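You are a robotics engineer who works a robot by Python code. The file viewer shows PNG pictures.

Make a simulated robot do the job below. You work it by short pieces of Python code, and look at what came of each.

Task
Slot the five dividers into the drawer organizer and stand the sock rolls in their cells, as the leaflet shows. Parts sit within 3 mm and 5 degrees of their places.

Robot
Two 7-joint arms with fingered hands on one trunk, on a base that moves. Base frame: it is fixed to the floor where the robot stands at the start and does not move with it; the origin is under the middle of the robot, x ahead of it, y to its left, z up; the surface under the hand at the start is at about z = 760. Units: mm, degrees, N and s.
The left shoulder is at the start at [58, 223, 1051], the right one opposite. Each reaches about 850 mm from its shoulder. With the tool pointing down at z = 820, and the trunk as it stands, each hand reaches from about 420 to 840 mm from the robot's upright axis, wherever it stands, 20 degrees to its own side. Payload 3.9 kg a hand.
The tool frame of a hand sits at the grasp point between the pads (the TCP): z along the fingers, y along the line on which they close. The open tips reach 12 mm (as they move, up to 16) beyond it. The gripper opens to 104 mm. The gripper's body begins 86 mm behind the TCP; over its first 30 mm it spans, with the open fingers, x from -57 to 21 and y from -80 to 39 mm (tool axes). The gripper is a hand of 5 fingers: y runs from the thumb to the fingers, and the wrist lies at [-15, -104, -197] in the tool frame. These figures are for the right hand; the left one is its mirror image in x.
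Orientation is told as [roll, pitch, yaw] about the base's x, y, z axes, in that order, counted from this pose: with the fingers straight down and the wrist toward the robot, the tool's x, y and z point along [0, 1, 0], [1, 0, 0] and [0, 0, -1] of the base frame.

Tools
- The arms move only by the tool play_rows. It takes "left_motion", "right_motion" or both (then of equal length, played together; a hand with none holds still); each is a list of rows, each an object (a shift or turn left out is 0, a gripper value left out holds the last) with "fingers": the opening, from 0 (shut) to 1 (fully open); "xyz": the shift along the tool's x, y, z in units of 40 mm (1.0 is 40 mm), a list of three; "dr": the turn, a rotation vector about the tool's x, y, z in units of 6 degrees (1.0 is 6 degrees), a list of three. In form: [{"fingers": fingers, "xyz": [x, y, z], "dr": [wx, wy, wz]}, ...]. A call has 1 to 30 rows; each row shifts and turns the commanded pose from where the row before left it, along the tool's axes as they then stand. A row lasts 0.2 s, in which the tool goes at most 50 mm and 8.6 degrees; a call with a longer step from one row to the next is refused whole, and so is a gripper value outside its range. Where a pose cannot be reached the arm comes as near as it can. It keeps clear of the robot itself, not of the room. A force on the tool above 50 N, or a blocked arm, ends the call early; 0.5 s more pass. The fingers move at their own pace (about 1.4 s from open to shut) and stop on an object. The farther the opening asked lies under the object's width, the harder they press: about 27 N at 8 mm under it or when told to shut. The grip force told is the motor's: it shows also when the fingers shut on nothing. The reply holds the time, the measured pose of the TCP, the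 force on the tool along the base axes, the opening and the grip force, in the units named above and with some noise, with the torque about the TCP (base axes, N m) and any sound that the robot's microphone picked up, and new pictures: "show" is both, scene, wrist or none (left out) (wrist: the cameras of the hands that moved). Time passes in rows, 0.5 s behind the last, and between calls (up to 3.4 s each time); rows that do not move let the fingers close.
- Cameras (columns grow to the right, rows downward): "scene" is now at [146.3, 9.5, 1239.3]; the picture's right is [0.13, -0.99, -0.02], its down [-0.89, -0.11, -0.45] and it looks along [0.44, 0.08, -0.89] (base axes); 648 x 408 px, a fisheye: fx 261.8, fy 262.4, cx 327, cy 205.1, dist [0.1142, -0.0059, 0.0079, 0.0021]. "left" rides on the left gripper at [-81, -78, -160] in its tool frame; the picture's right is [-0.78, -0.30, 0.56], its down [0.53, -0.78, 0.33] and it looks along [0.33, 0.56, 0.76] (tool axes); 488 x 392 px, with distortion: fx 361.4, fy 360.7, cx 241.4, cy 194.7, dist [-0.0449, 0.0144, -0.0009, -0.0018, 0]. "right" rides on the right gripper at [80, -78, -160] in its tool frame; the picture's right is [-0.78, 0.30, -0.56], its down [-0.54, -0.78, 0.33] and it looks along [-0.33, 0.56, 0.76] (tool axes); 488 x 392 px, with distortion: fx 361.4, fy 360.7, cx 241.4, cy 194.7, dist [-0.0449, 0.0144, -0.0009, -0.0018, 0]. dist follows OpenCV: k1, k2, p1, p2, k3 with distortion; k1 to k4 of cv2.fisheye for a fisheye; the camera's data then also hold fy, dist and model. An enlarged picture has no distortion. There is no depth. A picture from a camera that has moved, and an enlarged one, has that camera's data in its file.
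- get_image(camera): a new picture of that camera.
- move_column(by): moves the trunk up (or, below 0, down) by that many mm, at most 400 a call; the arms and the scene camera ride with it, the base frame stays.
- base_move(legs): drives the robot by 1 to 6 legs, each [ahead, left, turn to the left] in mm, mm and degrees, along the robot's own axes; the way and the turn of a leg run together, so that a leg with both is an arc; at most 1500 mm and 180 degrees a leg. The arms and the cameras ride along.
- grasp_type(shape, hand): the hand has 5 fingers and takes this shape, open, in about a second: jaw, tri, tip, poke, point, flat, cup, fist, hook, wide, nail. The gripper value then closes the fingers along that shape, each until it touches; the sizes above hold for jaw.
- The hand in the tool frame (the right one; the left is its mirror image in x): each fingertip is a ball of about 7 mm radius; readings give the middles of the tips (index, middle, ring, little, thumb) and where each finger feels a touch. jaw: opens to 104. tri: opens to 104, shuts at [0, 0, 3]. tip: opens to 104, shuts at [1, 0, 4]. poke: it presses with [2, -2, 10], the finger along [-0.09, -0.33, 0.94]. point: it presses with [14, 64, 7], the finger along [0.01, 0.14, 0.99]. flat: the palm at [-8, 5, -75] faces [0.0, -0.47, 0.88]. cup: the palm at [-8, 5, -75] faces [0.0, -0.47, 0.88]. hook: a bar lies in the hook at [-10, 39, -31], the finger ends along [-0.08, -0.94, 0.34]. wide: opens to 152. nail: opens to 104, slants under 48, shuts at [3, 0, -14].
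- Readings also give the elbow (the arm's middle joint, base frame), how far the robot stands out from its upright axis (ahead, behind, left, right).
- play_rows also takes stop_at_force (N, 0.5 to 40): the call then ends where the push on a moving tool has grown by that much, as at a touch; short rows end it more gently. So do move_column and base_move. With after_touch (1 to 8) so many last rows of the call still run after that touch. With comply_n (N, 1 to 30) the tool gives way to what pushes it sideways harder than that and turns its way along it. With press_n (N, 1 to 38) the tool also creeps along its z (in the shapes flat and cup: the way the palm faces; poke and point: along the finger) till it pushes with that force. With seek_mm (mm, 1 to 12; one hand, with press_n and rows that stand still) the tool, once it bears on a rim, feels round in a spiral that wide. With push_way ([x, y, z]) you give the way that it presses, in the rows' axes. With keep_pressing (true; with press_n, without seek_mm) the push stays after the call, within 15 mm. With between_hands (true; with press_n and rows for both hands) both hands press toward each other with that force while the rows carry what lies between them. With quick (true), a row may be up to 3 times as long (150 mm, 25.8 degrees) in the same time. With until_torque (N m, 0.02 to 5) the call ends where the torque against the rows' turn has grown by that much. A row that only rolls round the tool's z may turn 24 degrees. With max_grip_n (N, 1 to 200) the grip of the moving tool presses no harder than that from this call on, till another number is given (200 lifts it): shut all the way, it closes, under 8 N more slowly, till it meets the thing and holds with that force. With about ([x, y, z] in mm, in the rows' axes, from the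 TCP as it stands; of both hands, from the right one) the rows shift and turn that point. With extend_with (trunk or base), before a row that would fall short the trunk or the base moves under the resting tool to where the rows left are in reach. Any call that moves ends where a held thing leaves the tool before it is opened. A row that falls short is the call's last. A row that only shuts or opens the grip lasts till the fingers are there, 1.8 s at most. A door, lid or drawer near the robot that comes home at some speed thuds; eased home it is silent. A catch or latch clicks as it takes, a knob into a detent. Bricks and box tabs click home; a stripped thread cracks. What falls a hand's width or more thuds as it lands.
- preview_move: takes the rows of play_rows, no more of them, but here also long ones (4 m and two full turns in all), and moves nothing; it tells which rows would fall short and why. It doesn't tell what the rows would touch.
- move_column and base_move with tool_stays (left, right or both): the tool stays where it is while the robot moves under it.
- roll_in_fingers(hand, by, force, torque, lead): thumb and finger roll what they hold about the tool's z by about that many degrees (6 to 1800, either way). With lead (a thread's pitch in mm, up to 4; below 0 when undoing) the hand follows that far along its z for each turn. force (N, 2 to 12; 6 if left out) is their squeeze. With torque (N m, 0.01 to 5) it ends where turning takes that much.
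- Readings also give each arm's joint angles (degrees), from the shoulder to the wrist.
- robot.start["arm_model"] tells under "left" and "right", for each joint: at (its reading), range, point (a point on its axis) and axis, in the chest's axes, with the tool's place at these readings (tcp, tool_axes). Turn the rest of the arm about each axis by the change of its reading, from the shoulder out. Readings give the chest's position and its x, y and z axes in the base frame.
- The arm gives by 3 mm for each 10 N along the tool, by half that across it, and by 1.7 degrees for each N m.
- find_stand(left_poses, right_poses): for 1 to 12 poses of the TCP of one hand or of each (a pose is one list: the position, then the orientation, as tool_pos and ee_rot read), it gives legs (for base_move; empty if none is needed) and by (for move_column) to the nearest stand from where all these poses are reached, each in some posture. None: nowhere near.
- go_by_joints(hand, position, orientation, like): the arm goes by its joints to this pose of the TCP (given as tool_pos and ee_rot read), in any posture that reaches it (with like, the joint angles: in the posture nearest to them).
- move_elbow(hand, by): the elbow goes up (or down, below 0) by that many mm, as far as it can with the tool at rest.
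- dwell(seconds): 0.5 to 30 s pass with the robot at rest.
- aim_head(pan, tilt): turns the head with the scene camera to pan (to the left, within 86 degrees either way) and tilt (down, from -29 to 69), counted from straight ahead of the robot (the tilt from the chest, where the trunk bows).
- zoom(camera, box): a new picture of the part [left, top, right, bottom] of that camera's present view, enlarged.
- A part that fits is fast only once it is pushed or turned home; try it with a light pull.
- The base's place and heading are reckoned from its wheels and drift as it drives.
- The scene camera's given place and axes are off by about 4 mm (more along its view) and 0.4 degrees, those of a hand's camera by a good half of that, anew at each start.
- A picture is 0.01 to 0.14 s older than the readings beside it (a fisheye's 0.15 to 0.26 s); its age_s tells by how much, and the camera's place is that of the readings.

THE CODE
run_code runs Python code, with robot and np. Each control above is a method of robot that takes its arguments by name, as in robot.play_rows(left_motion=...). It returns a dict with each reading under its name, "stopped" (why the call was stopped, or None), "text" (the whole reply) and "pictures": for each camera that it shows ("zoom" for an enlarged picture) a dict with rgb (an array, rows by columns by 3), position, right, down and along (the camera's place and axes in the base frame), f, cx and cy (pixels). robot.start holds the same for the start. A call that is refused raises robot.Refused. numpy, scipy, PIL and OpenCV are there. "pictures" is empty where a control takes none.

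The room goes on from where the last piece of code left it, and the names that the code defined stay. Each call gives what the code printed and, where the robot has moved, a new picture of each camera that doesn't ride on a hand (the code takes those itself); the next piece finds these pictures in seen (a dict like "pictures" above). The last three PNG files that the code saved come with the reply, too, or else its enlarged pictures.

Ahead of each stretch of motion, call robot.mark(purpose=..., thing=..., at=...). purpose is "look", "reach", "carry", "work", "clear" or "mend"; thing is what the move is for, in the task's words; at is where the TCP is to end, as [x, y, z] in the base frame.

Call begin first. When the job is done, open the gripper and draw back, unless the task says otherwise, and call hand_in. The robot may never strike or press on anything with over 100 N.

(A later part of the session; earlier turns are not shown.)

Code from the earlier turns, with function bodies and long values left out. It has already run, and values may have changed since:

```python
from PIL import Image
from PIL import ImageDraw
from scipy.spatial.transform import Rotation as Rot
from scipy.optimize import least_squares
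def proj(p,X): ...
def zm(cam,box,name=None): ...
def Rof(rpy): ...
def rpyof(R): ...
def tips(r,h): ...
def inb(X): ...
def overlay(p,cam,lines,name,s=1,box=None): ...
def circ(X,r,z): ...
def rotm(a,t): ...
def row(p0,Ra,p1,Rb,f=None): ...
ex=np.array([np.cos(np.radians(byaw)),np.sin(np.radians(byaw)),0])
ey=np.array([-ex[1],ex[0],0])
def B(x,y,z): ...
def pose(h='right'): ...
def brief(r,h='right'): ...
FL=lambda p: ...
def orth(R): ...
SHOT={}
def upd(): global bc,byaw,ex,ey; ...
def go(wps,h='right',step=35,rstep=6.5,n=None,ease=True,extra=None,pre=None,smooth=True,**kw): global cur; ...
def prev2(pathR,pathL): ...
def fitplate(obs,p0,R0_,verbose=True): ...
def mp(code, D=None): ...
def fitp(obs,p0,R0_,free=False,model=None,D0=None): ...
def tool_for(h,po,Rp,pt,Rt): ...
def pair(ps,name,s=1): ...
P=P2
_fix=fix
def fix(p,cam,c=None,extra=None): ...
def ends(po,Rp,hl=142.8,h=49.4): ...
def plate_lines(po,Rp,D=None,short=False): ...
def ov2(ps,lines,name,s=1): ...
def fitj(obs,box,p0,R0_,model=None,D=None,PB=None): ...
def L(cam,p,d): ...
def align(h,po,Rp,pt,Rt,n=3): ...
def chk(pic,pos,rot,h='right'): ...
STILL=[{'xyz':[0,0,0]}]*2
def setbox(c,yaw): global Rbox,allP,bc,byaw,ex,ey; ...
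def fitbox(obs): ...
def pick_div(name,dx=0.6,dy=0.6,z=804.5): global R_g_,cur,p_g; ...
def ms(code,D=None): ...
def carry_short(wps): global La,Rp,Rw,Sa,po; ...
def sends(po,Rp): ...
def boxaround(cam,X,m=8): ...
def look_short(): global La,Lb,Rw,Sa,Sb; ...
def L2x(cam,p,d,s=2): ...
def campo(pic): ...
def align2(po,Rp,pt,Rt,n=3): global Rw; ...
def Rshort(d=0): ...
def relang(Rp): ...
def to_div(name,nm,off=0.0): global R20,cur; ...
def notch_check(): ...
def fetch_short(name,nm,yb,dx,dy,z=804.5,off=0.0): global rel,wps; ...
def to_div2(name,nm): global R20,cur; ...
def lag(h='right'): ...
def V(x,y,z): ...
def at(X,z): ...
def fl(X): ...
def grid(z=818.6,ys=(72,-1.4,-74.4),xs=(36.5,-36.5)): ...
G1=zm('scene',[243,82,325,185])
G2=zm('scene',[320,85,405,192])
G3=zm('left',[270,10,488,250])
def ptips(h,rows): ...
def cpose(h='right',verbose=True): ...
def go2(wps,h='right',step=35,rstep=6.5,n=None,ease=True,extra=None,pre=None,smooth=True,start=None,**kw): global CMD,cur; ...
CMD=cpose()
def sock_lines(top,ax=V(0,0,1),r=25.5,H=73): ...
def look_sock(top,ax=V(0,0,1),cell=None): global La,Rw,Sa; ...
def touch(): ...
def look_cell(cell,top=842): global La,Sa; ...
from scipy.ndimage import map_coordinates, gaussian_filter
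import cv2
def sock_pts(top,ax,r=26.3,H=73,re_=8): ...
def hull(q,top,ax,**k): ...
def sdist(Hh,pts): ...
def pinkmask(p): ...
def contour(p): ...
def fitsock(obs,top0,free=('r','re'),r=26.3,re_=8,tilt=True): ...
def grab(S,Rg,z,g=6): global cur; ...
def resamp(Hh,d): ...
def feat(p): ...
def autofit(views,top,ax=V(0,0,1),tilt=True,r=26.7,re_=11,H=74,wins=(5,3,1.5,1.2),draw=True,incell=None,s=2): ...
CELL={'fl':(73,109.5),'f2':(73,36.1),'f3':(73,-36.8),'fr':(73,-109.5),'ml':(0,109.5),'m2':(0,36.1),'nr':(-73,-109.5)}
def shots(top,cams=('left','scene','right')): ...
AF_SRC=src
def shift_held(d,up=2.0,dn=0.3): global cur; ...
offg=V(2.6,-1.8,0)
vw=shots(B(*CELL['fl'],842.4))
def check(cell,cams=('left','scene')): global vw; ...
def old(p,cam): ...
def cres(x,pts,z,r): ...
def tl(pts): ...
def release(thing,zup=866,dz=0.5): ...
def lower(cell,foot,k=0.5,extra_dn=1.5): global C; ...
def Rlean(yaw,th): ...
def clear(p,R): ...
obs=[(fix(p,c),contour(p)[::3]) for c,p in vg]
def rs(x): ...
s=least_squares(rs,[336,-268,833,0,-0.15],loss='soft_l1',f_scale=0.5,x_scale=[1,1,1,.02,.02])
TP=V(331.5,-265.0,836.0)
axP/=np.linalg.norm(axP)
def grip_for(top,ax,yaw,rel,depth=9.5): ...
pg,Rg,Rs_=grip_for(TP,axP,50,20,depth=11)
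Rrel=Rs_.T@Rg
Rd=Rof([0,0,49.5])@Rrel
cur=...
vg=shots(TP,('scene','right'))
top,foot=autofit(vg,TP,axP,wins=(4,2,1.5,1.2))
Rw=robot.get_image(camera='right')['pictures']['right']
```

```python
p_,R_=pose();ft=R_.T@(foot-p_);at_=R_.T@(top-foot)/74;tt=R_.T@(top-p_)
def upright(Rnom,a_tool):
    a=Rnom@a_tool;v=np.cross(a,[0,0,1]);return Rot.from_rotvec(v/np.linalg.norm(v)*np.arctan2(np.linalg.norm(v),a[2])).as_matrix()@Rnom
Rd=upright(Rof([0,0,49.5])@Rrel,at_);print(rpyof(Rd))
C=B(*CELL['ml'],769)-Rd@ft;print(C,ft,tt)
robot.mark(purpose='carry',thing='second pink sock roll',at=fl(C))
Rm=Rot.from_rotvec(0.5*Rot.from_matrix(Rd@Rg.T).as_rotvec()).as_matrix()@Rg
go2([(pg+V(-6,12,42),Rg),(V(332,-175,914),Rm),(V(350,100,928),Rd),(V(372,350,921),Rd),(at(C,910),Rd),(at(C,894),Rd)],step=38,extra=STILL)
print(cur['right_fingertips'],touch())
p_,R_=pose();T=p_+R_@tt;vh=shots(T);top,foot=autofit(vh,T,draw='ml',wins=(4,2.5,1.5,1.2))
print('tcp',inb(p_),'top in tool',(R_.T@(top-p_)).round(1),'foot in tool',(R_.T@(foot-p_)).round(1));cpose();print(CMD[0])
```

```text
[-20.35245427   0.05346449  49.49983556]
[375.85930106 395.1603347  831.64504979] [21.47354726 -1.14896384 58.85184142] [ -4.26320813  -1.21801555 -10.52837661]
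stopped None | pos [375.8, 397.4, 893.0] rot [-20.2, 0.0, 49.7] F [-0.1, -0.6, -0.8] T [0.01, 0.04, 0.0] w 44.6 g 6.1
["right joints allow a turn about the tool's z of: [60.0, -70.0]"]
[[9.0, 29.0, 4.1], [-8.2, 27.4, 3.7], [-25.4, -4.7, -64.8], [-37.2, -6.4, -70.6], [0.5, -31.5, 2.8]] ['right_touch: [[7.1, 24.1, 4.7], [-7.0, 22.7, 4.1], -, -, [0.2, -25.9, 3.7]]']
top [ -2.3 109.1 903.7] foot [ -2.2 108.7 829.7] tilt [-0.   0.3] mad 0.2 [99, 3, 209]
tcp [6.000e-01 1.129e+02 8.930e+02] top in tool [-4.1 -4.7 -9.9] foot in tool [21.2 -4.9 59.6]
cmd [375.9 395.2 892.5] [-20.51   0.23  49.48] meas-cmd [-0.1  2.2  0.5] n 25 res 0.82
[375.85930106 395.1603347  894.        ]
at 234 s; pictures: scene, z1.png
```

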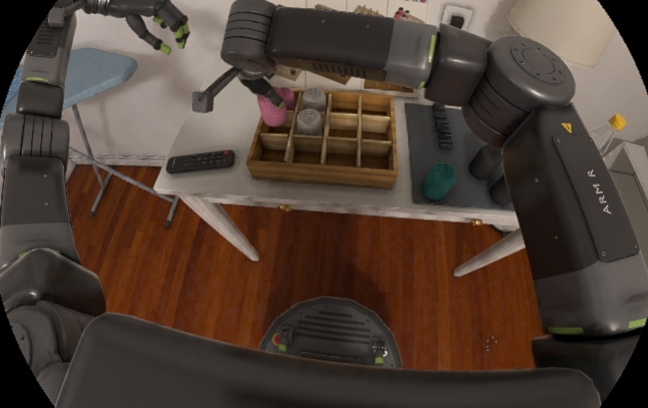

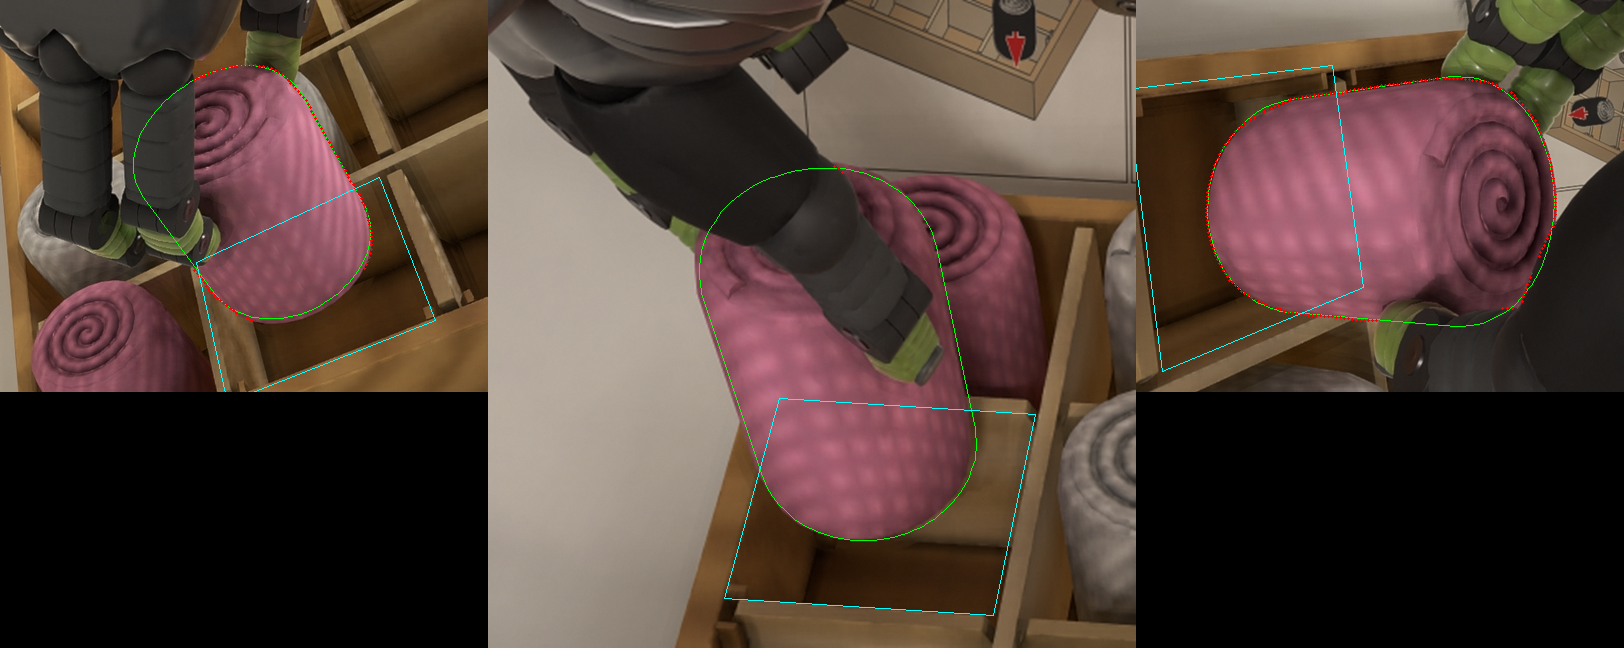

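```python
print({k:inb(v) for k,v in P.items() if k.startswith(('b_','box'))})
GP=dict(s=np.array([[72.,72.],[-1.4,-0.6],[-74.4,-73.0]]),l=np.array([[36.5,36.5],[-36.5,-36.5]]),t=5.0,wx=106.75,wy=144.2,ox=114.75,oy=152.2,zr=818.6,zd=818.4)
def edges(G):
    E=[];t=G['t']/2   # (kind,id,A,B,inward direction on the top face)
    for i,(yn,yf) in enumerate(G['s']):
        for sg in (1,-1): E.append(('s',i,B(-101,yn+sg*t,G['zd']),B(101,yf+sg*t,G['zd']),-sg*ey))
    for i,(xr,xl) in enumerate(G['l']):
        for y0,y1 in ((-138,-82),(-66,-9),(7,64),(80,138)):
            for sg in (1,-1): E.append(('l',i,B(xr+(xl-xr)*(y0+140)/280+sg*t,y0,G['zd']),B(xr+(xl-xr)*(y1+140)/280+sg*t,y1,G['zd']),-sg*ex))
    for sg in (1,-1):
        E.append(('wi',0,B(sg*G['wx'],-140,G['zr']),B(sg*G['wx'],140,G['zr']),sg*ex));E.append(('wo',0,B(sg*G['ox'],-148,G['zr']),B(sg*G['ox'],148,G['zr']),-sg*ex))
        E.append(('wi',1,B(-103,sg*G['wy'],G['zr']),B(103,sg*G['wy'],G['zr']),sg*ey));E.append(('wo',1,B(-111,sg*G['oy'],G['zr']),B(111,sg*G['oy'],G['zr']),-sg*ey))
    return E
def find_edges(q,p,G,wmm):
    a=cv2.GaussianBlur(np.asarray(p['rgb']).astype(np.float32),(0,0),0.8)+6;h,w=a.shape[:2];out=[]
    for k,(kind,i,A,B_,inn) in enumerate(edges(G)):
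        if (q['position']-A)@inn<5: continue      # only edges that hide what lies behind them (sharp contrast)
        n_=int(np.linalg.norm(B_-A)/3);f=np.linspace(0,1,n_);X=A+(B_-A)*f[:,None];uv=proj(q,X);u2=proj(q,X+inn);d=proj(q,X+(B_-A)/np.linalg.norm(B_-A))-uv;d/=np.linalg.norm(d,axis=1)[:,None]
        n=np.stack([d[:,1],-d[:,0]],1);n*=np.sign(((u2-uv)*n).sum(1))[:,None];sc=q['f']/np.mean((X-q['position'])@q['along'])
        ok=(uv[:,0]>12)&(uv[:,0]<w-12)&(uv[:,1]>12)&(uv[:,1]<h-12)
        if not ok.any(): continue
        uv,n,f=uv[ok],n[ok],f[ok];t=np.arange(-wmm*sc,wmm*sc+.01,0.25)
        sm=lambda o:np.stack([map_coordinates(a[...,c],[uv[:,1,None]+n[:,1,None]*(t+o),uv[:,0,None]+n[:,0,None]*(t+o)],order=1,mode='nearest') for c in range(3)],2)
        I,O,I2=sm(1.),sm(-1.),sm(3.);rg,gb=I2[...,0]/I2[...,1],I2[...,1]/I2[...,2]
        wood=(rg>1.08)&(rg<1.65)&(gb>1.15)&(I2.mean(2)>55)
        g=(I-O).mean(2) if kind!='wo' else (O-I)[...,2]
        g=g*wood;j=g.argmax(1);good=(g.max(1)>7)&(j>0)&(j<len(t)-1)
        out+=[(k,f_,*pt) for f_,pt in zip(f[good],(uv+n*t[j][:,None])[good])]
    return np.array(out)
def edge_res(q,ob,E):
    k=ob[:,0].astype(int);A=np.array([e[2] for e in E])[k];B_=np.array([e[3] for e in E])[k];X=A+(B_-A)*ob[:,1:2];uv=proj(q,X);d=proj(q,X+(B_-A)*0.01)-uv;d/=np.linalg.norm(d,axis=1)[:,None]
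    r=ob[:,2:]-uv;return (r[:,0]*d[:,1]-r[:,1]*d[:,0])*((X-q['position'])@q['along'])/q['f']
def tie(cam,ps,G=None,draw=None,v=True):
    G=G or GP;E=edges(G);x=np.zeros(6)
    for wmm in (2.8,1.5,1.0):
        obs=[find_edges(_fix(p,cam,None,x),p,G,wmm) for p in ps]
        res=lambda x:np.concatenate([edge_res(_fix(p,cam,None,x),ob,E)/0.6 for p,ob in zip(ps,obs) if len(ob)]+[3*x/[1.5,1.5,1.5,.3,.3,.3]])
        s=least_squares(res,x,loss='cauchy',f_scale=1.0,x_scale=[1,1,1,.2,.2,.2]);x=s.x
    SHOT[(cam,)+tuple(np.array(ps[0]['position'],float).round(1))]=x
    if v: print(cam,'tie',x.round(2),'n',[len(o) for o in obs],'mad',(np.median(np.abs(s.fun[:-6]))*.6).round(2))
    if draw:
        ims=[]
        for p,ob in zip(ps,obs):
            im=Image.fromarray(np.asarray(p['rgb']).astype(np.uint8));d=ImageDraw.Draw(im);q=_fix(p,cam,None,x)
            for e in E:
                if (q['position']-e[2])@e[4]>=5: d.line([tuple(z) for z in proj(q,np.array([e[2],e[3]]))],fill='lime')
            for _,_,u,v_ in ob: d.ellipse([u-1,v_-1,u+1,v_+1],fill='red')
            ims.append(im)
        W=Image.new('RGB',(sum(i.width for i in ims),max(i.height for i in ims)));o=0
        for i in ims: W.paste(i,(o,0));o+=i.width
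        W.save(draw)
    return x,obs
xs_,os_=tie('scene',[G1,G2],draw='z1.png');xl_,ol_=tie('left',[G3],draw='z2.png')
```

```text
{'boxFL': array([115.7, 152.6, 818.6]), 'boxFLi': array([106.9, 144.4, 818.5]), 'boxFR': array([ 115.7, -152.6,  818.6]), 'boxFRb': array([ 115.7, -152.6,  759.2]), 'boxFRi': array([ 106.5, -144.4,  818.6]), 'boxNL': array([-115.7,  152.6,  818.6]), 'boxNLb': array([-115.7,  152.6,  759.2]), 'boxNLi': array([-106.7,  143.8,  818.5]), 'boxNR': array([-115.7, -152.6,  818.5]), 'boxNRb': array([-115.6, -152.7,  759.2]), 'boxNRi': array([-106.8, -144.2,  818.5])}
scene tie [ 1.97  3.83  0.2  -0.25  0.16 -0.23] n [389, 414] mad 0.16
left tie [ 0.12 -1.51 -5.23 -0.17 -0.25  0.02] n [548] mad 0.21
at 234 s; pictures: z1.png, z2.png
```

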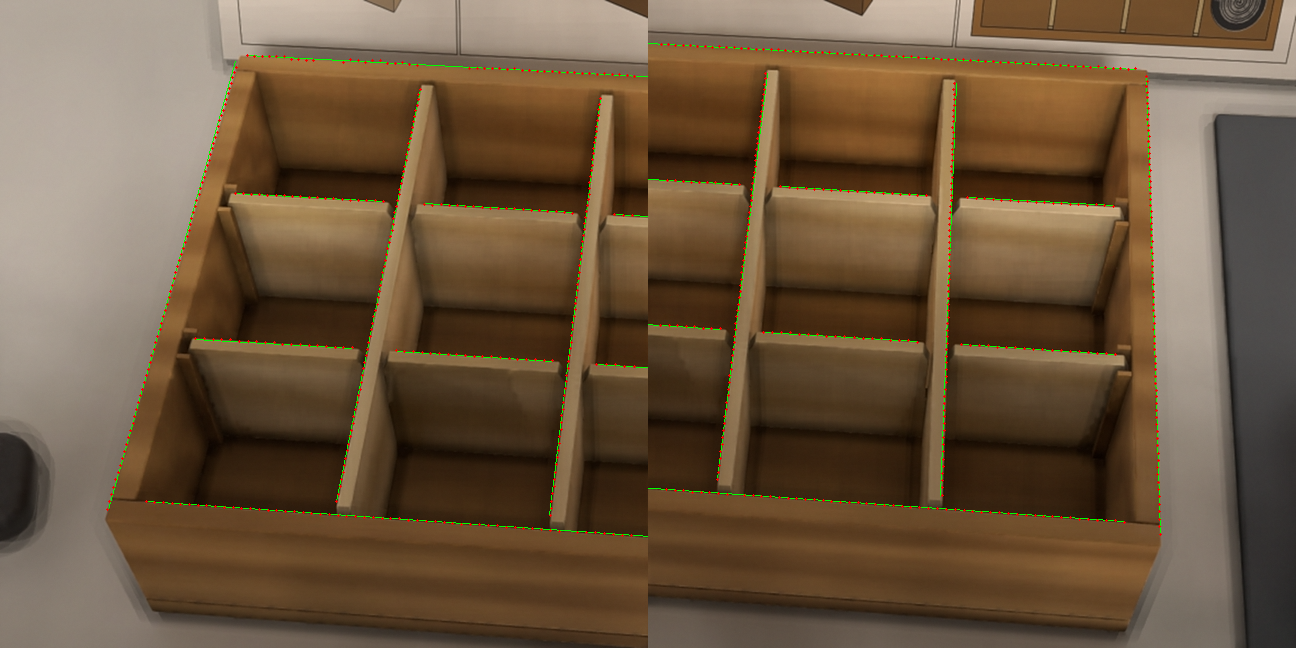

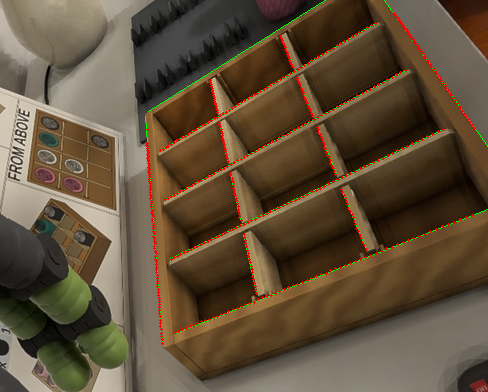

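```python
GP.update(ox=115.7,oy=152.7)
def unG(g): return dict(GP,s=g[:6].reshape(3,2),l=g[6:10].reshape(2,2),zd=g[10],t=g[11],ox=g[12],oy=g[13],wx=g[14],wy=g[15])
for it in range(2):
    xs_,os_=tie('scene',[G1,G2]);xl_,ol_=tie('left',[G3])
    g0=np.r_[GP['s'].ravel(),GP['l'].ravel(),GP['zd'],GP['t'],GP['ox'],GP['oy'],GP['wx'],GP['wy']]
    def res(x):
        E=edges(unG(x[12:]));r=[edge_res(_fix(p,'scene',None,x[:6]),ob,E) for p,ob in zip([G1,G2],os_)]+[edge_res(_fix(G3,'left',None,x[6:12]),ol_[0],E)]
        return np.concatenate([np.concatenate(r)/0.6,3*x[:12]/([1,1,1,.2,.2,.2]*2),(x[22:]-[818.4,5,115.7,152.7,106.75,144.2])/[.3,.1,.1,.1,.1,.1]])
    s=least_squares(res,np.r_[xs_,xl_,g0],loss='soft_l1');GP=unG(s.x[12:]);print(s.x.round(2),np.median(np.abs(s.fun))*.6)
src=AF_SRC.replace("incell=None,s=2):","incell=None,s=2,refv=None):").replace("c0=proj(q,(top-ax*14)[None])[0];ref=np.median(Fe[int(c0[1])-8:int(c0[1])+8,int(c0[0])-8:int(c0[0])+8].reshape(-1,3),0)",
"c0=proj(q,(top-ax*(14 if incell else 36))[None])[0];pp=c0+(pts[::2]-c0)*np.array([[.2],[.5],[.75]])[:,None];pp=pp.reshape(-1,2).round().astype(int);ref=np.median(Fe[pp[:,1].clip(0,h-1),pp[:,0].clip(0,w-1)],0)")
exec(src);AF_SRC=src
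def tie_now(draw=False):
    a=[zm('scene',[243,82,325,185]),zm('scene',[320,85,405,192])];b=[zm('left',[270,10,488,250])]
    tie('scene',a,draw='z2.png' if draw else None);tie('left',b,draw='z3.png' if draw else None)
tie_now(True)
top,foot=autofit(vh[:2],top,draw='ml',wins=(3,2,1.5,1.2))
p_,R_=pose();print('tcp',inb(p_),'top in tool',(R_.T@(top-p_)).round(1),'foot in tool',(R_.T@(foot-p_)).round(1))
```

```text
scene tie [ 0.4   4.08  0.64 -0.28  0.06 -0.26] n [387, 414] mad 0.22
left tie [-0.27 -0.66 -0.74  0.16 -0.2   0.05] n [547] mad 0.13
[ 0.0000e+00  2.0000e-01  1.2000e-01 -2.0000e-02 -1.0000e-02  1.0000e-02
  7.2000e-01 -2.0000e-02 -3.1000e-01  1.0000e-01  1.0000e-02  7.0000e-02
  7.1610e+01  7.3070e+01 -2.1500e+00  1.9000e-01 -7.5690e+01 -7.2110e+01
  3.6500e+01  3.6480e+01 -3.6480e+01 -3.6420e+01  8.1877e+02  4.9000e+00
  1.1584e+02  1.5264e+02  1.0711e+02  1.4414e+02] 0.09100676728831313
scene tie [ 0.05  0.35  0.22 -0.03 -0.    0.01] n [389, 417] mad 0.07
left tie [ 0.94 -0.03 -0.27  0.11  0.02  0.05] n [550] mad 0.11
[ 1.0000e-02  2.2000e-01  1.3000e-01 -2.0000e-02 -1.0000e-02  2.0000e-02
  7.4000e-01 -3.0000e-02 -2.6000e-01  1.1000e-01  0.0000e+00  6.0000e-02
  7.1640e+01  7.3060e+01 -2.1600e+00  2.2000e-01 -7.5680e+01 -7.2110e+01
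  3.6460e+01  3.6480e+01 -3.6490e+01 -3.6430e+01  8.1876e+02  4.9100e+00
  1.1584e+02  1.5264e+02  1.0713e+02  1.4415e+02] 0.09588684649297571
scene tie [-0.12  0.19  0.03 -0.01 -0.03  0.01] n [306, 403] mad 0.09
left tie [ 2.01  1.09  0.06  0.15 -0.01  0.02] n [348] mad 0.1
top [-4.000e-01  1.107e+02  9.016e+02] foot [3.000e-01 1.112e+02 8.276e+02] tilt [-0.6 -0.4] mad 0.23 [129, 183]
tcp [6.000e-01 1.129e+02 8.930e+02] top in tool [-3.6 -2.3 -7.9] foot in tool [21.7 -1.4 61.7]
at 234 s; pictures: z2.png, z3.png, z1.png
```

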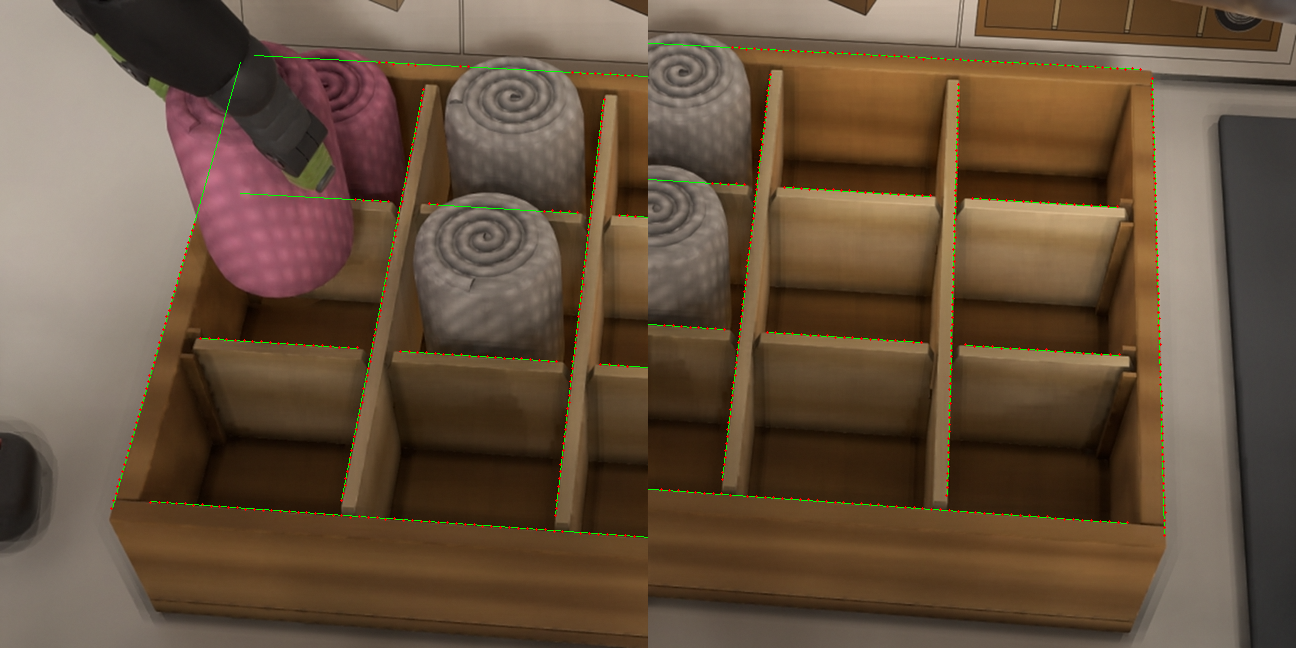

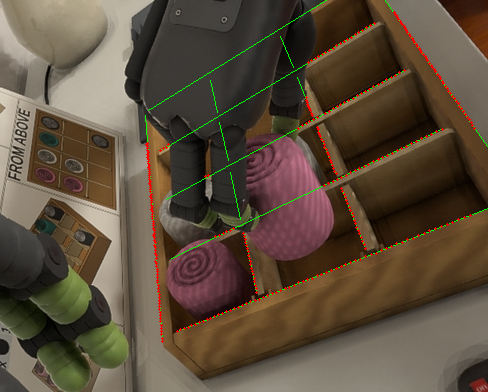

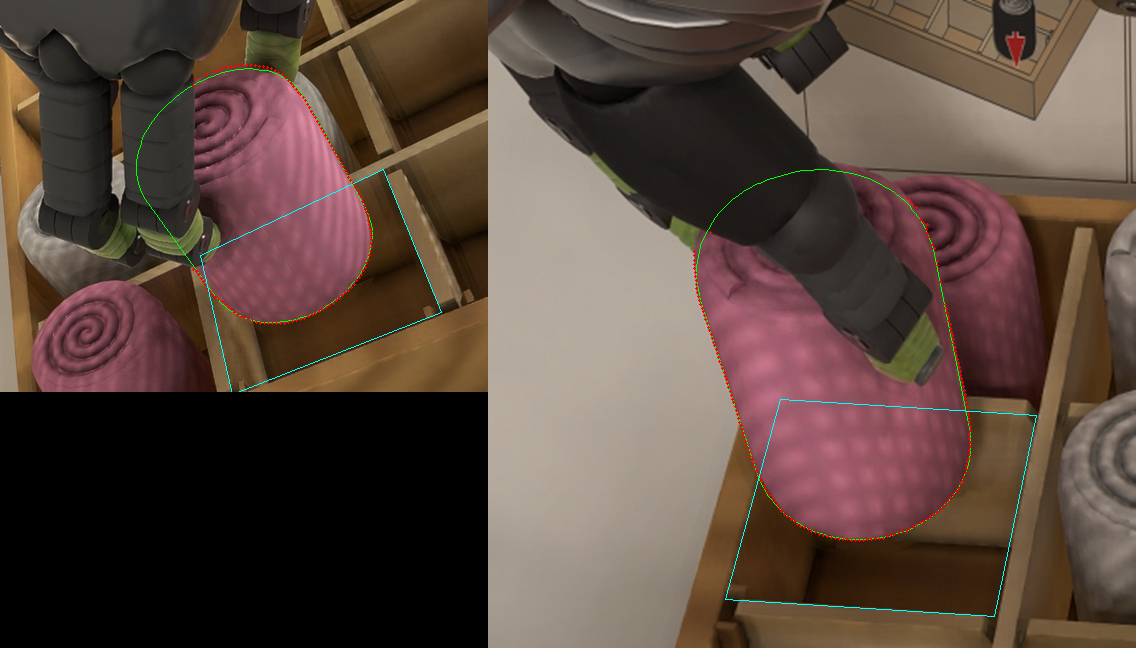

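```python
lower('ml',foot,k=0.4,extra_dn=1.0);tie_now();check('ml');print(tips(cur,'right').round(1)[[0,1,4]],[inb(x) for x in tips(cur,'right')[[0,1,4]]])
```

```text
shift [-0.4 -0.5 -0. ] -58.62111801618096
stopped None | pos [373.7, 395.9, 831.8] rot [-20.2, 0.0, 49.7] F [0.7, 0.4, -0.6] T [-0.01, 0.0, 0.01] w 44.6 g 6.2
["right joints allow a turn about the tool's z of: [60.0, -70.0]"]
[[9.0, 29.0, 4.1], [-8.2, 27.4, 3.7], [-25.4, -4.7, -64.8], [-37.2, -6.4, -70.6], [0.5, -31.5, 2.8]] ['right_touch: [[6.9, 23.9, 4.9], [-6.6, 22.8, 3.1], -, -, [0.2, -26.4, 3.0]]'] [ -1.6 111.4 831.8] [2.000e-01 1.103e+02 8.339e+02]
scene tie [ 0.18  0.1   0.06 -0.01 -0.    0.02] n [264, 298] mad 0.07
left tie [ 2.19  0.95  0.3   0.18 -0.01  0.01] n [280] mad 0.11
top [ -1.4 111.9 845.3] foot [ -1.4 111.9 771.3] tilt [0. 0.] mad 0.29 [52, 15]
top [ -1.7 112.2 845.4] foot [ -0.8 111.2 771.4] tilt [-0.7  0.8] mad 0.26 [52, 15]
[[387.1 422.6 824.8]
 [398.3 411.  831.2]
 [353.7 371.6 829. ]] [array([ 12.5, 137.7, 824.8]), array([ 23.4, 125.9, 831.2]), array([-22.2,  87.6, 829. ])]
at 237 s; pictures: scene, z1.png
```

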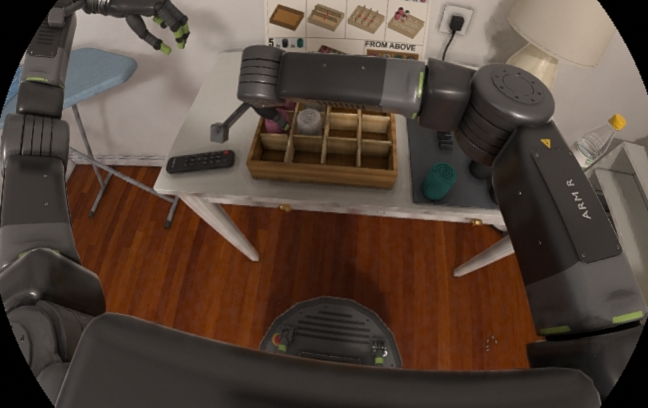

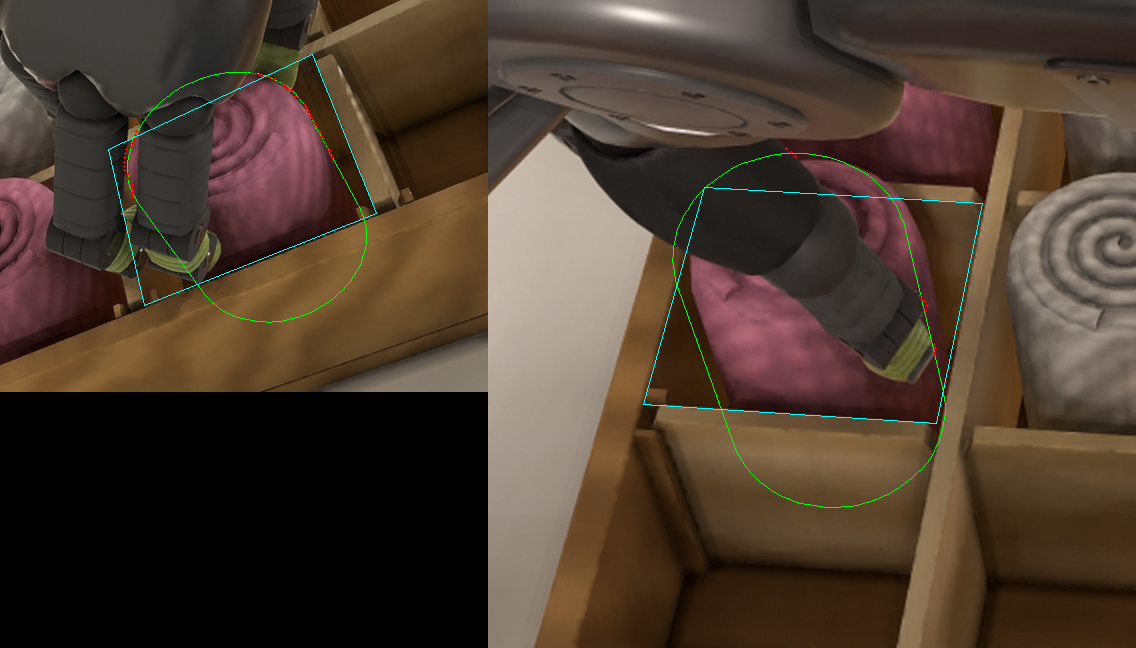

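```python
src=AF_SRC.replace("            t=np.arange(-wmm*sc","            if refv is not None:\n                cand=Fe[pp[:,1].clip(0,h-1),pp[:,0].clip(0,w-1)];ref=np.median(cand[refv(cand)],0)\n            t=np.arange(-wmm*sc")
exec(src);AF_SRC=src
REF={'pink':lambda c:(c[:,1]>0.7)&(c[:,2]>0),'teal':lambda c:c[:,1]<-0.6,'grey':lambda c:(np.abs(c[:,1])<0.4)&(c[:,0]>0.6*np.log(95)),'black':lambda c:(np.abs(c[:,1])<0.5)&(c[:,0]<0.6*np.log(75))}
T=B(-1,109,842);top,foot=autofit(vw,T,incell='ml',tilt=False,refv=REF['pink'],wins=(4,2.5,1.5,1.2),draw=False);top,foot=autofit(vw,top,incell='ml',refv=REF['pink'],wins=(2,1.5,1.2))
print(cur['text'][cur['text'].find('right_force'):][:200]);cpose()
```

```text
top [ -0.9 109.  843.4] foot [ -0.9 109.  769.4] tilt [0. 0.] mad 0.28 [50, 101]
top [-8.000e-01  1.095e+02  8.434e+02] foot [ -1.  108.  769.5] tilt [0.2 1.1] mad 0.26 [49, 103]
right_force: [0.7, 0.4, -0.6]
right_mean force: [0.07, 0.04, -0.11]
right_ft_torque: [-0.01, 0.0, 0.01]
right_width: 44.6
right_grasp_force: 6.2
right_shape: tri
right_fingertips: [[9.0, 29.0, 4.1], [
cmd [375.5 394.9 832.8] [-20.43   0.08  49.53] meas-cmd [-1.8  1.  -1. ] n 25 res 0.76
at 237 s; pictures: scene, z1.png
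```

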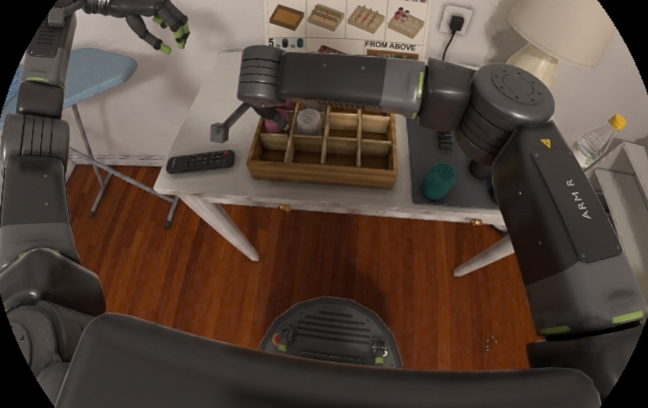

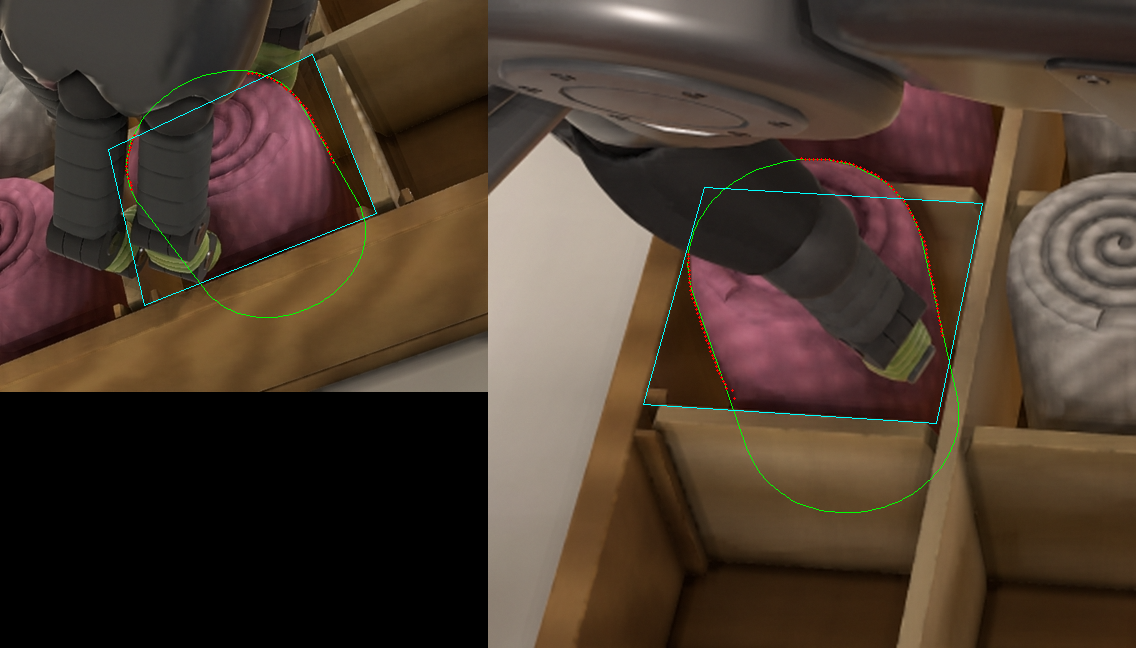

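```python
def release2(thing,zup=868):
    p,R=cpose('right',False);p1=p+V(0,0,2.5)
    robot.mark(purpose='clear',thing=thing,at=fl(at(p,zup)))
    return go2([(at(p,zup),R,0.64)],start=(p1,R),n=3,ease=False,pre=[{'fingers':0.52},row(p,R,p1,R,0.58)])
def check(cell,col,cams=('left','scene'),draw=True):
    global vw
    T=B(*CELL[cell],842.5);vw=shots(T,cams);top,foot=autofit(vw,T,incell=cell,tilt=False,wins=(3.5,2,1.5,1.2),draw=False,refv=REF[col]);top2,foot2=autofit(vw,top,incell=cell,wins=(2,1.5,1.2),refv=REF[col],draw=draw);return top,top2,foot2
Rg=Rof([0,0,14]);TP=at(P['teal'],840.5);S=TP-Rg@offg;Rd=Rof([0,0,22]);p_,R_=pose()
tx=prev2([(at(p_,868),R_),(V(335,250,886),Rlean(35,11)),(at(S,864),Rg),(at(S,831),Rg),(at(S,900),Rg),(B(*CELL['f3'],898),Rd),(B(*CELL['f3'],832),Rd)],[None]*7);print(tx.split('\n')[0])
if tx.startswith('every'):
    release2('second pink sock roll')
    robot.mark(purpose='reach',thing='teal sock roll',at=fl(at(S,831)))
    go2([(V(340,280,885),Rlean(38,13),0.64),(V(285,90,878),Rlean(19,2),0.64),(at(S,864),Rg,0.64)],start=CMD,step=38,extra=STILL[:1])
    tie_now()
    for c_,col in (('fl','pink'),('f2','grey'),('m2','grey'),('ml','pink')): print(c_);check(c_,col)
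    import shutil;shutil.copy('z1.png','z2.png')
    vg=shots(TP,('scene','right'));top,foot=autofit(vg,TP,tilt=False,wins=(4,2,1.5,1.2),refv=REF['teal']);print(top.round(1))
```

```text
every row is in reach
stopped None | pos [376.6, 393.8, 867.4] rot [-20.2, 0.0, 49.5] F [-0.2, 0.1, -0.1] T [0.01, 0.03, 0.0] w 67.0 g 0.1
["right joints allow a turn about the tool's z of: [60.0, -70.0]"]
stopped None | pos [274.9, 35.0, 866.2] rot [0.0, 0.1, 13.7] F [0.1, 1.2, 0.9] T [-0.03, -0.03, -0.03] w 67.1 g 0.0
["right joints allow a turn about the tool's z of: [110.0, -220.0]"]
scene tie [-0.26 -0.07  0.2  -0.02 -0.03 -0.  ] n [353, 401] mad 0.07
left tie [ 1.81  0.84  0.11  0.15 -0.03  0.03] n [495] mad 0.11
fl
top [ 73.8 108.6 842.2] foot [ 73.8 108.6 768.2] tilt [0. 0.] mad 0.15 [99, 130]
top [ 74.2 108.5 842.2] foot [ 72.9 108.8 768.2] tilt [ 1.  -0.2] mad 0.16 [98, 130]
f2
top [ 75.1  35.5 842.1] foot [ 75.1  35.5 768.1] tilt [0. 0.] mad 0.25 [93, 137]
top [ 75.1  35.2 842.1] foot [ 75.1  35.9 768.1] tilt [ 0.  -0.5] mad 0.23 [94, 137]
m2
top [  2.3  36.7 842.2] foot [  2.3  36.7 768.2] tilt [0. 0.] mad 0.26 [99, 141]
top [  2.4  36.6 842.2] foot [  2.   36.9 768.2] tilt [ 0.3 -0.2] mad 0.24 [100, 143]
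ml
top [-1.000e-01  1.086e+02  8.423e+02] foot [-1.000e-01  1.086e+02  7.683e+02] tilt [0. 0.] mad 0.17 [102, 136]
top [-1.000e-01  1.084e+02  8.423e+02] foot [  0.  109.  768.3] tilt [-0.1 -0.4] mad 0.18 [103, 136]
top [-112.8 -241.4  840.3] foot [-112.8 -241.4  766.3] tilt [0. 0.] mad 0.19 [231, 206]
[271.9  40.3 840.3]
at 242 s; pictures: scene, z2.png, z1.png
```

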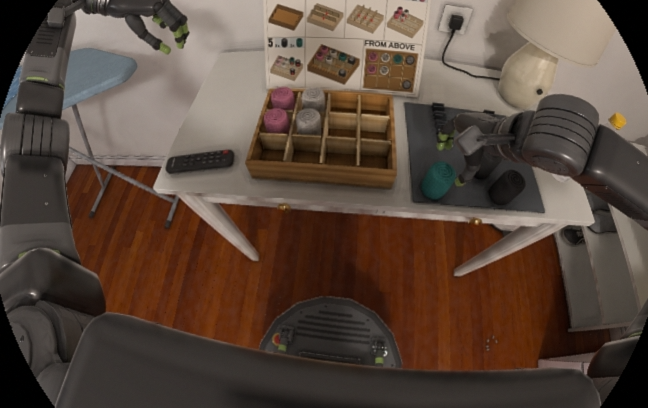

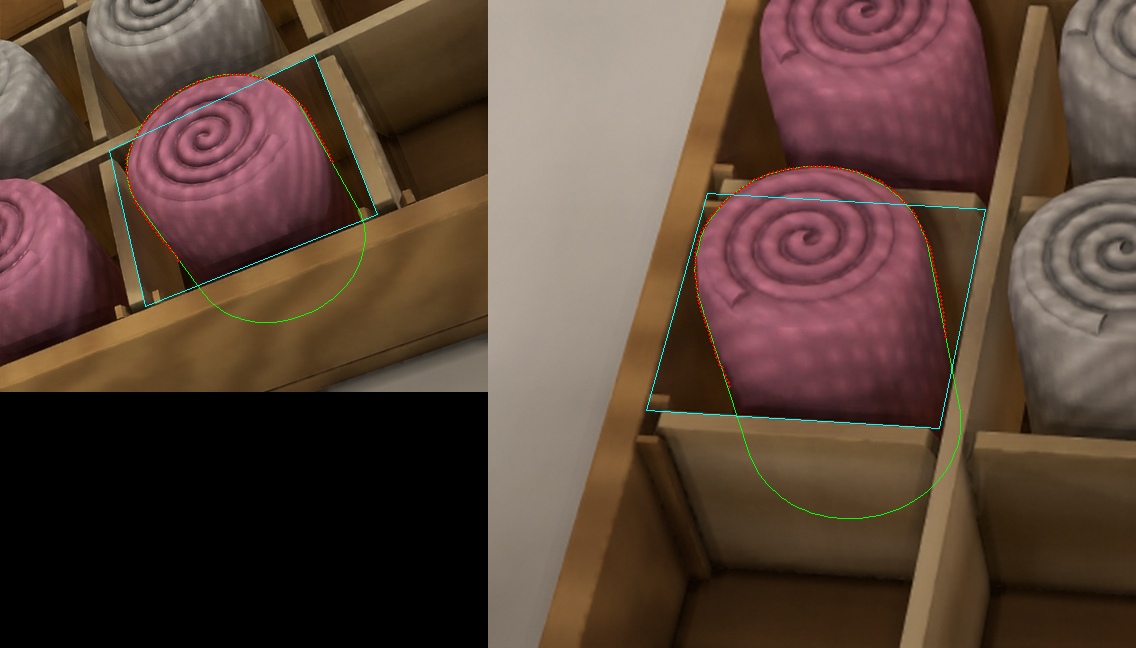

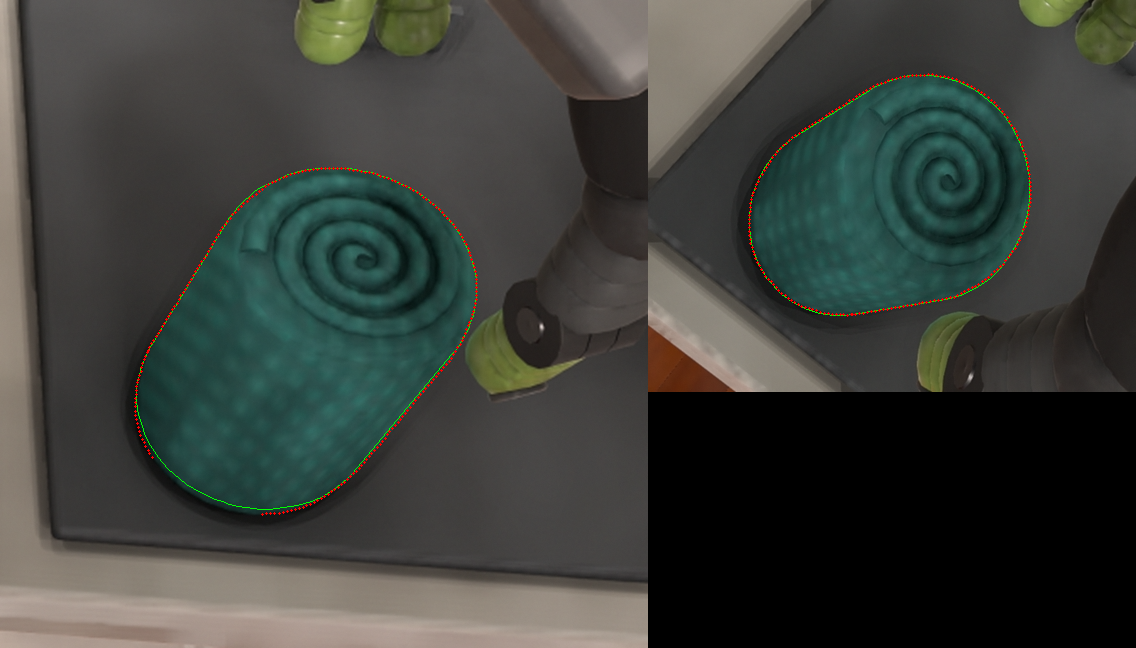

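```python
CELL={'fl':(73,109.5),'f2':(73,36.5),'f3':(73,-36.5),'fr':(73,-109.5),'ml':(0,109.5),'m2':(0,36.5),'nr':(-73,-109.5)}
def hover_fit(cell,col):
    global vh
    p_,R_=pose();T=p_+R_@V(3,-2,-9);vh=shots(T,('left','scene'));tie_now();top,foot=autofit(vh,T,draw=cell,wins=(4,2.5,1.5,1.2),refv=REF[col])
    print('tcp',inb(p_),'top in tool',(R_.T@(top-p_)).round(1),'foot in tool',(R_.T@(foot-p_)).round(1));cpose();return top,foot
S=top-Rg@offg
if grab(S,Rg,831):
    off=V(3.0,-2.0,0);C=B(*CELL['f3'],0)-Rd@off
    robot.mark(purpose='carry',thing='teal sock roll',at=fl(at(C,833)))
    go2([(at(S,858),Rg),(V(305,85,898),Rof([0,0,16])),(V(420,215,904),Rof([0,0,21])),(at(C,896),Rd)],step=36,extra=STILL)
    print(cur['right_fingertips'],touch())
    top,foot=hover_fit('f3','teal')
```

```text
stopped None | pos [276.8, 37.0, 831.8] rot [-0.1, 0.3, 13.9] F [-0.8, 0.2, -0.6] T [-0.01, 0.0, -0.03] w 67.1 g 0.1
["right joints allow a turn about the tool's z of: [110.0, -220.0]"]
stopped None | pos [276.7, 37.4, 832.0] rot [-0.1, 0.2, 13.9] F [0.6, -0.2, 0.6] T [0.03, 0.01, 0.01] w 44.1 g 6.1
["right joints allow a turn about the tool's z of: [110.0, -220.0]"]
[[8.6, 29.1, 4.6], [-9.0, 26.4, 4.3], [-25.9, -5.5, -64.2], [-37.0, -6.3, -69.9], [-0.2, -31.9, 3.0]] ['right_touch: [[7.7, 24.0, 4.0], [-7.3, 21.3, 4.6], -, -, [0.1, -27.2, 2.8]]']
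stopped None | pos [455.3, 248.3, 897.1] rot [0.1, -0.2, 22.2] F [-1.6, -1.3, 0.3] T [0.01, -0.02, 0.01] w 44.1 g 5.9
["right joints allow a turn about the tool's z of: [90.0, -80.0]"]
[[8.6, 29.1, 4.6], [-9.0, 26.4, 4.3], [-24.2, -4.5, -65.4], [-37.4, -5.1, -69.7], [1.5, -31.9, 3.1]] ['right_touch: [[8.3, 23.9, 4.4], [-6.2, 20.9, 3.9], -, -, [2.3, -25.9, 3.1]]']
scene tie [ 0.24  0.63  0.01 -0.03 -0.01  0.01] n [345, 383] mad 0.07
left tie [ 1.85  0.94  0.04  0.15 -0.04  0.02] n [464] mad 0.1
top [ 73.4 -34.1 903.9] foot [ 73.2 -34.3 829.9] tilt [0.1 0.1] mad 0.23 [167, 195]
tcp [ 76.1 -38.3 897.1] top in tool [ 4.9 -1.  -6.8] foot in tool [ 4.6 -1.5 67.2]
cmd [455.4 247.7 896.3] [ 0.14 -0.   22.09] meas-cmd [-0.1  0.6  0.8] n 25 res 0.7
at 249 s; pictures: scene, z1.png
```

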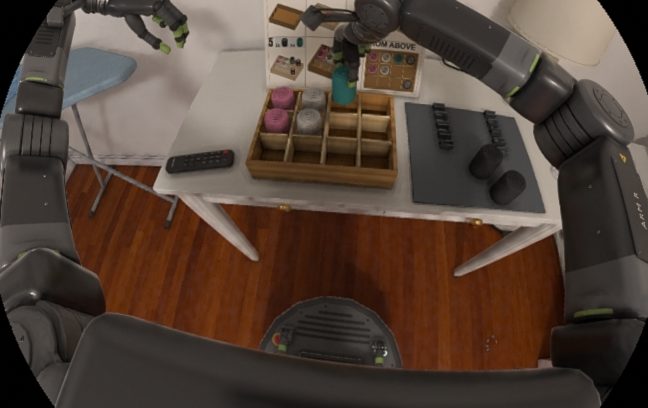

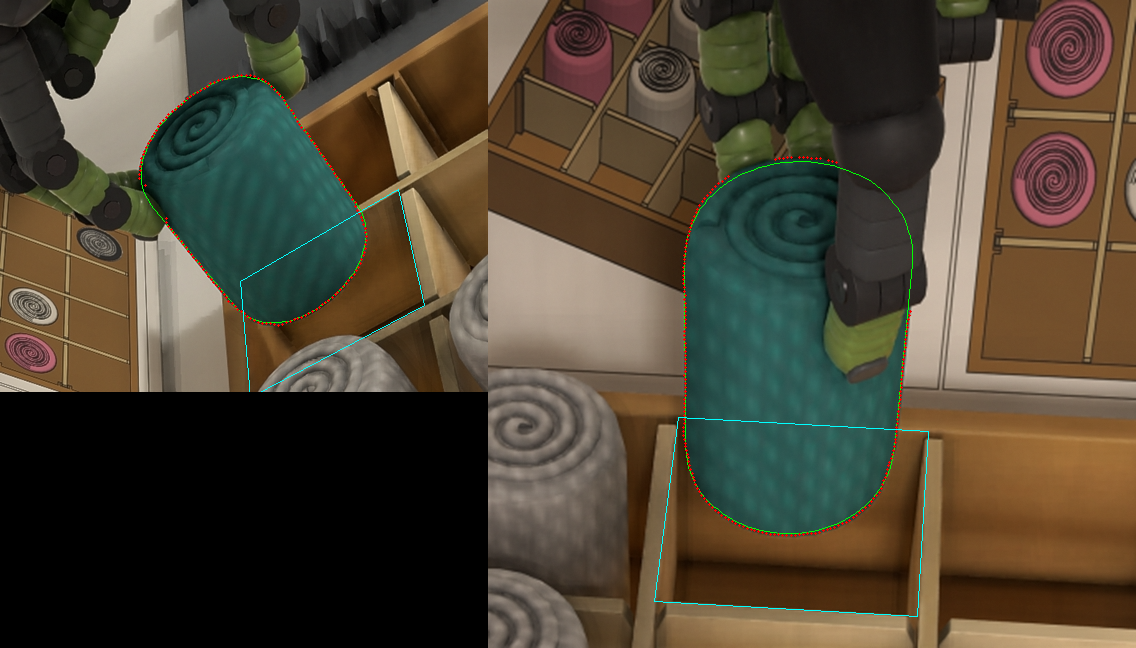

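```python
lower('f3',foot,k=0.4,extra_dn=1.5);print([l for l in cur['text'].split('\n') if 'right_mean' in l]);tie_now();t1,t2,f2=check('f3','teal')
```

```text
shift [-0.2 -1.9 -0. ] -60.5560536057078
stopped None | pos [455.7, 247.3, 835.2] rot [0.1, -0.1, 22.2] F [0.2, -0.2, 0.1] T [0.01, -0.01, 0.03] w 44.1 g 6.3
["right joints allow a turn about the tool's z of: [90.0, -80.0]"]
[[8.6, 29.1, 4.6], [-9.0, 26.4, 4.3], [-24.2, -4.5, -65.4], [-37.4, -5.1, -69.7], [1.5, -31.9, 3.1]] ['right_touch: [[8.2, 23.4, 4.5], [-7.1, 20.9, 3.7], -, -, [1.9, -26.2, 3.5]]'] [ 76.4 -39.3 835.2] [ 75.9 -40.7 835.7]
['right_mean force: [0.1, -0.6, -0.57]']
scene tie [ 0.16  0.36  0.22 -0.03  0.    0.01] n [344, 385] mad 0.07
left tie [ 1.84  1.11 -0.01  0.14 -0.04  0.04] n [454] mad 0.1
top [ 74.2 -36.  841.5] foot [ 74.2 -36.  767.5] tilt [0. 0.] mad 0.23 [80, 91]
top [ 73.7 -35.8 841.5] foot [ 75.3 -36.4 767.5] tilt [-1.2  0.5] mad 0.22 [81, 91]
at 252 s; pictures: scene, z1.png
```

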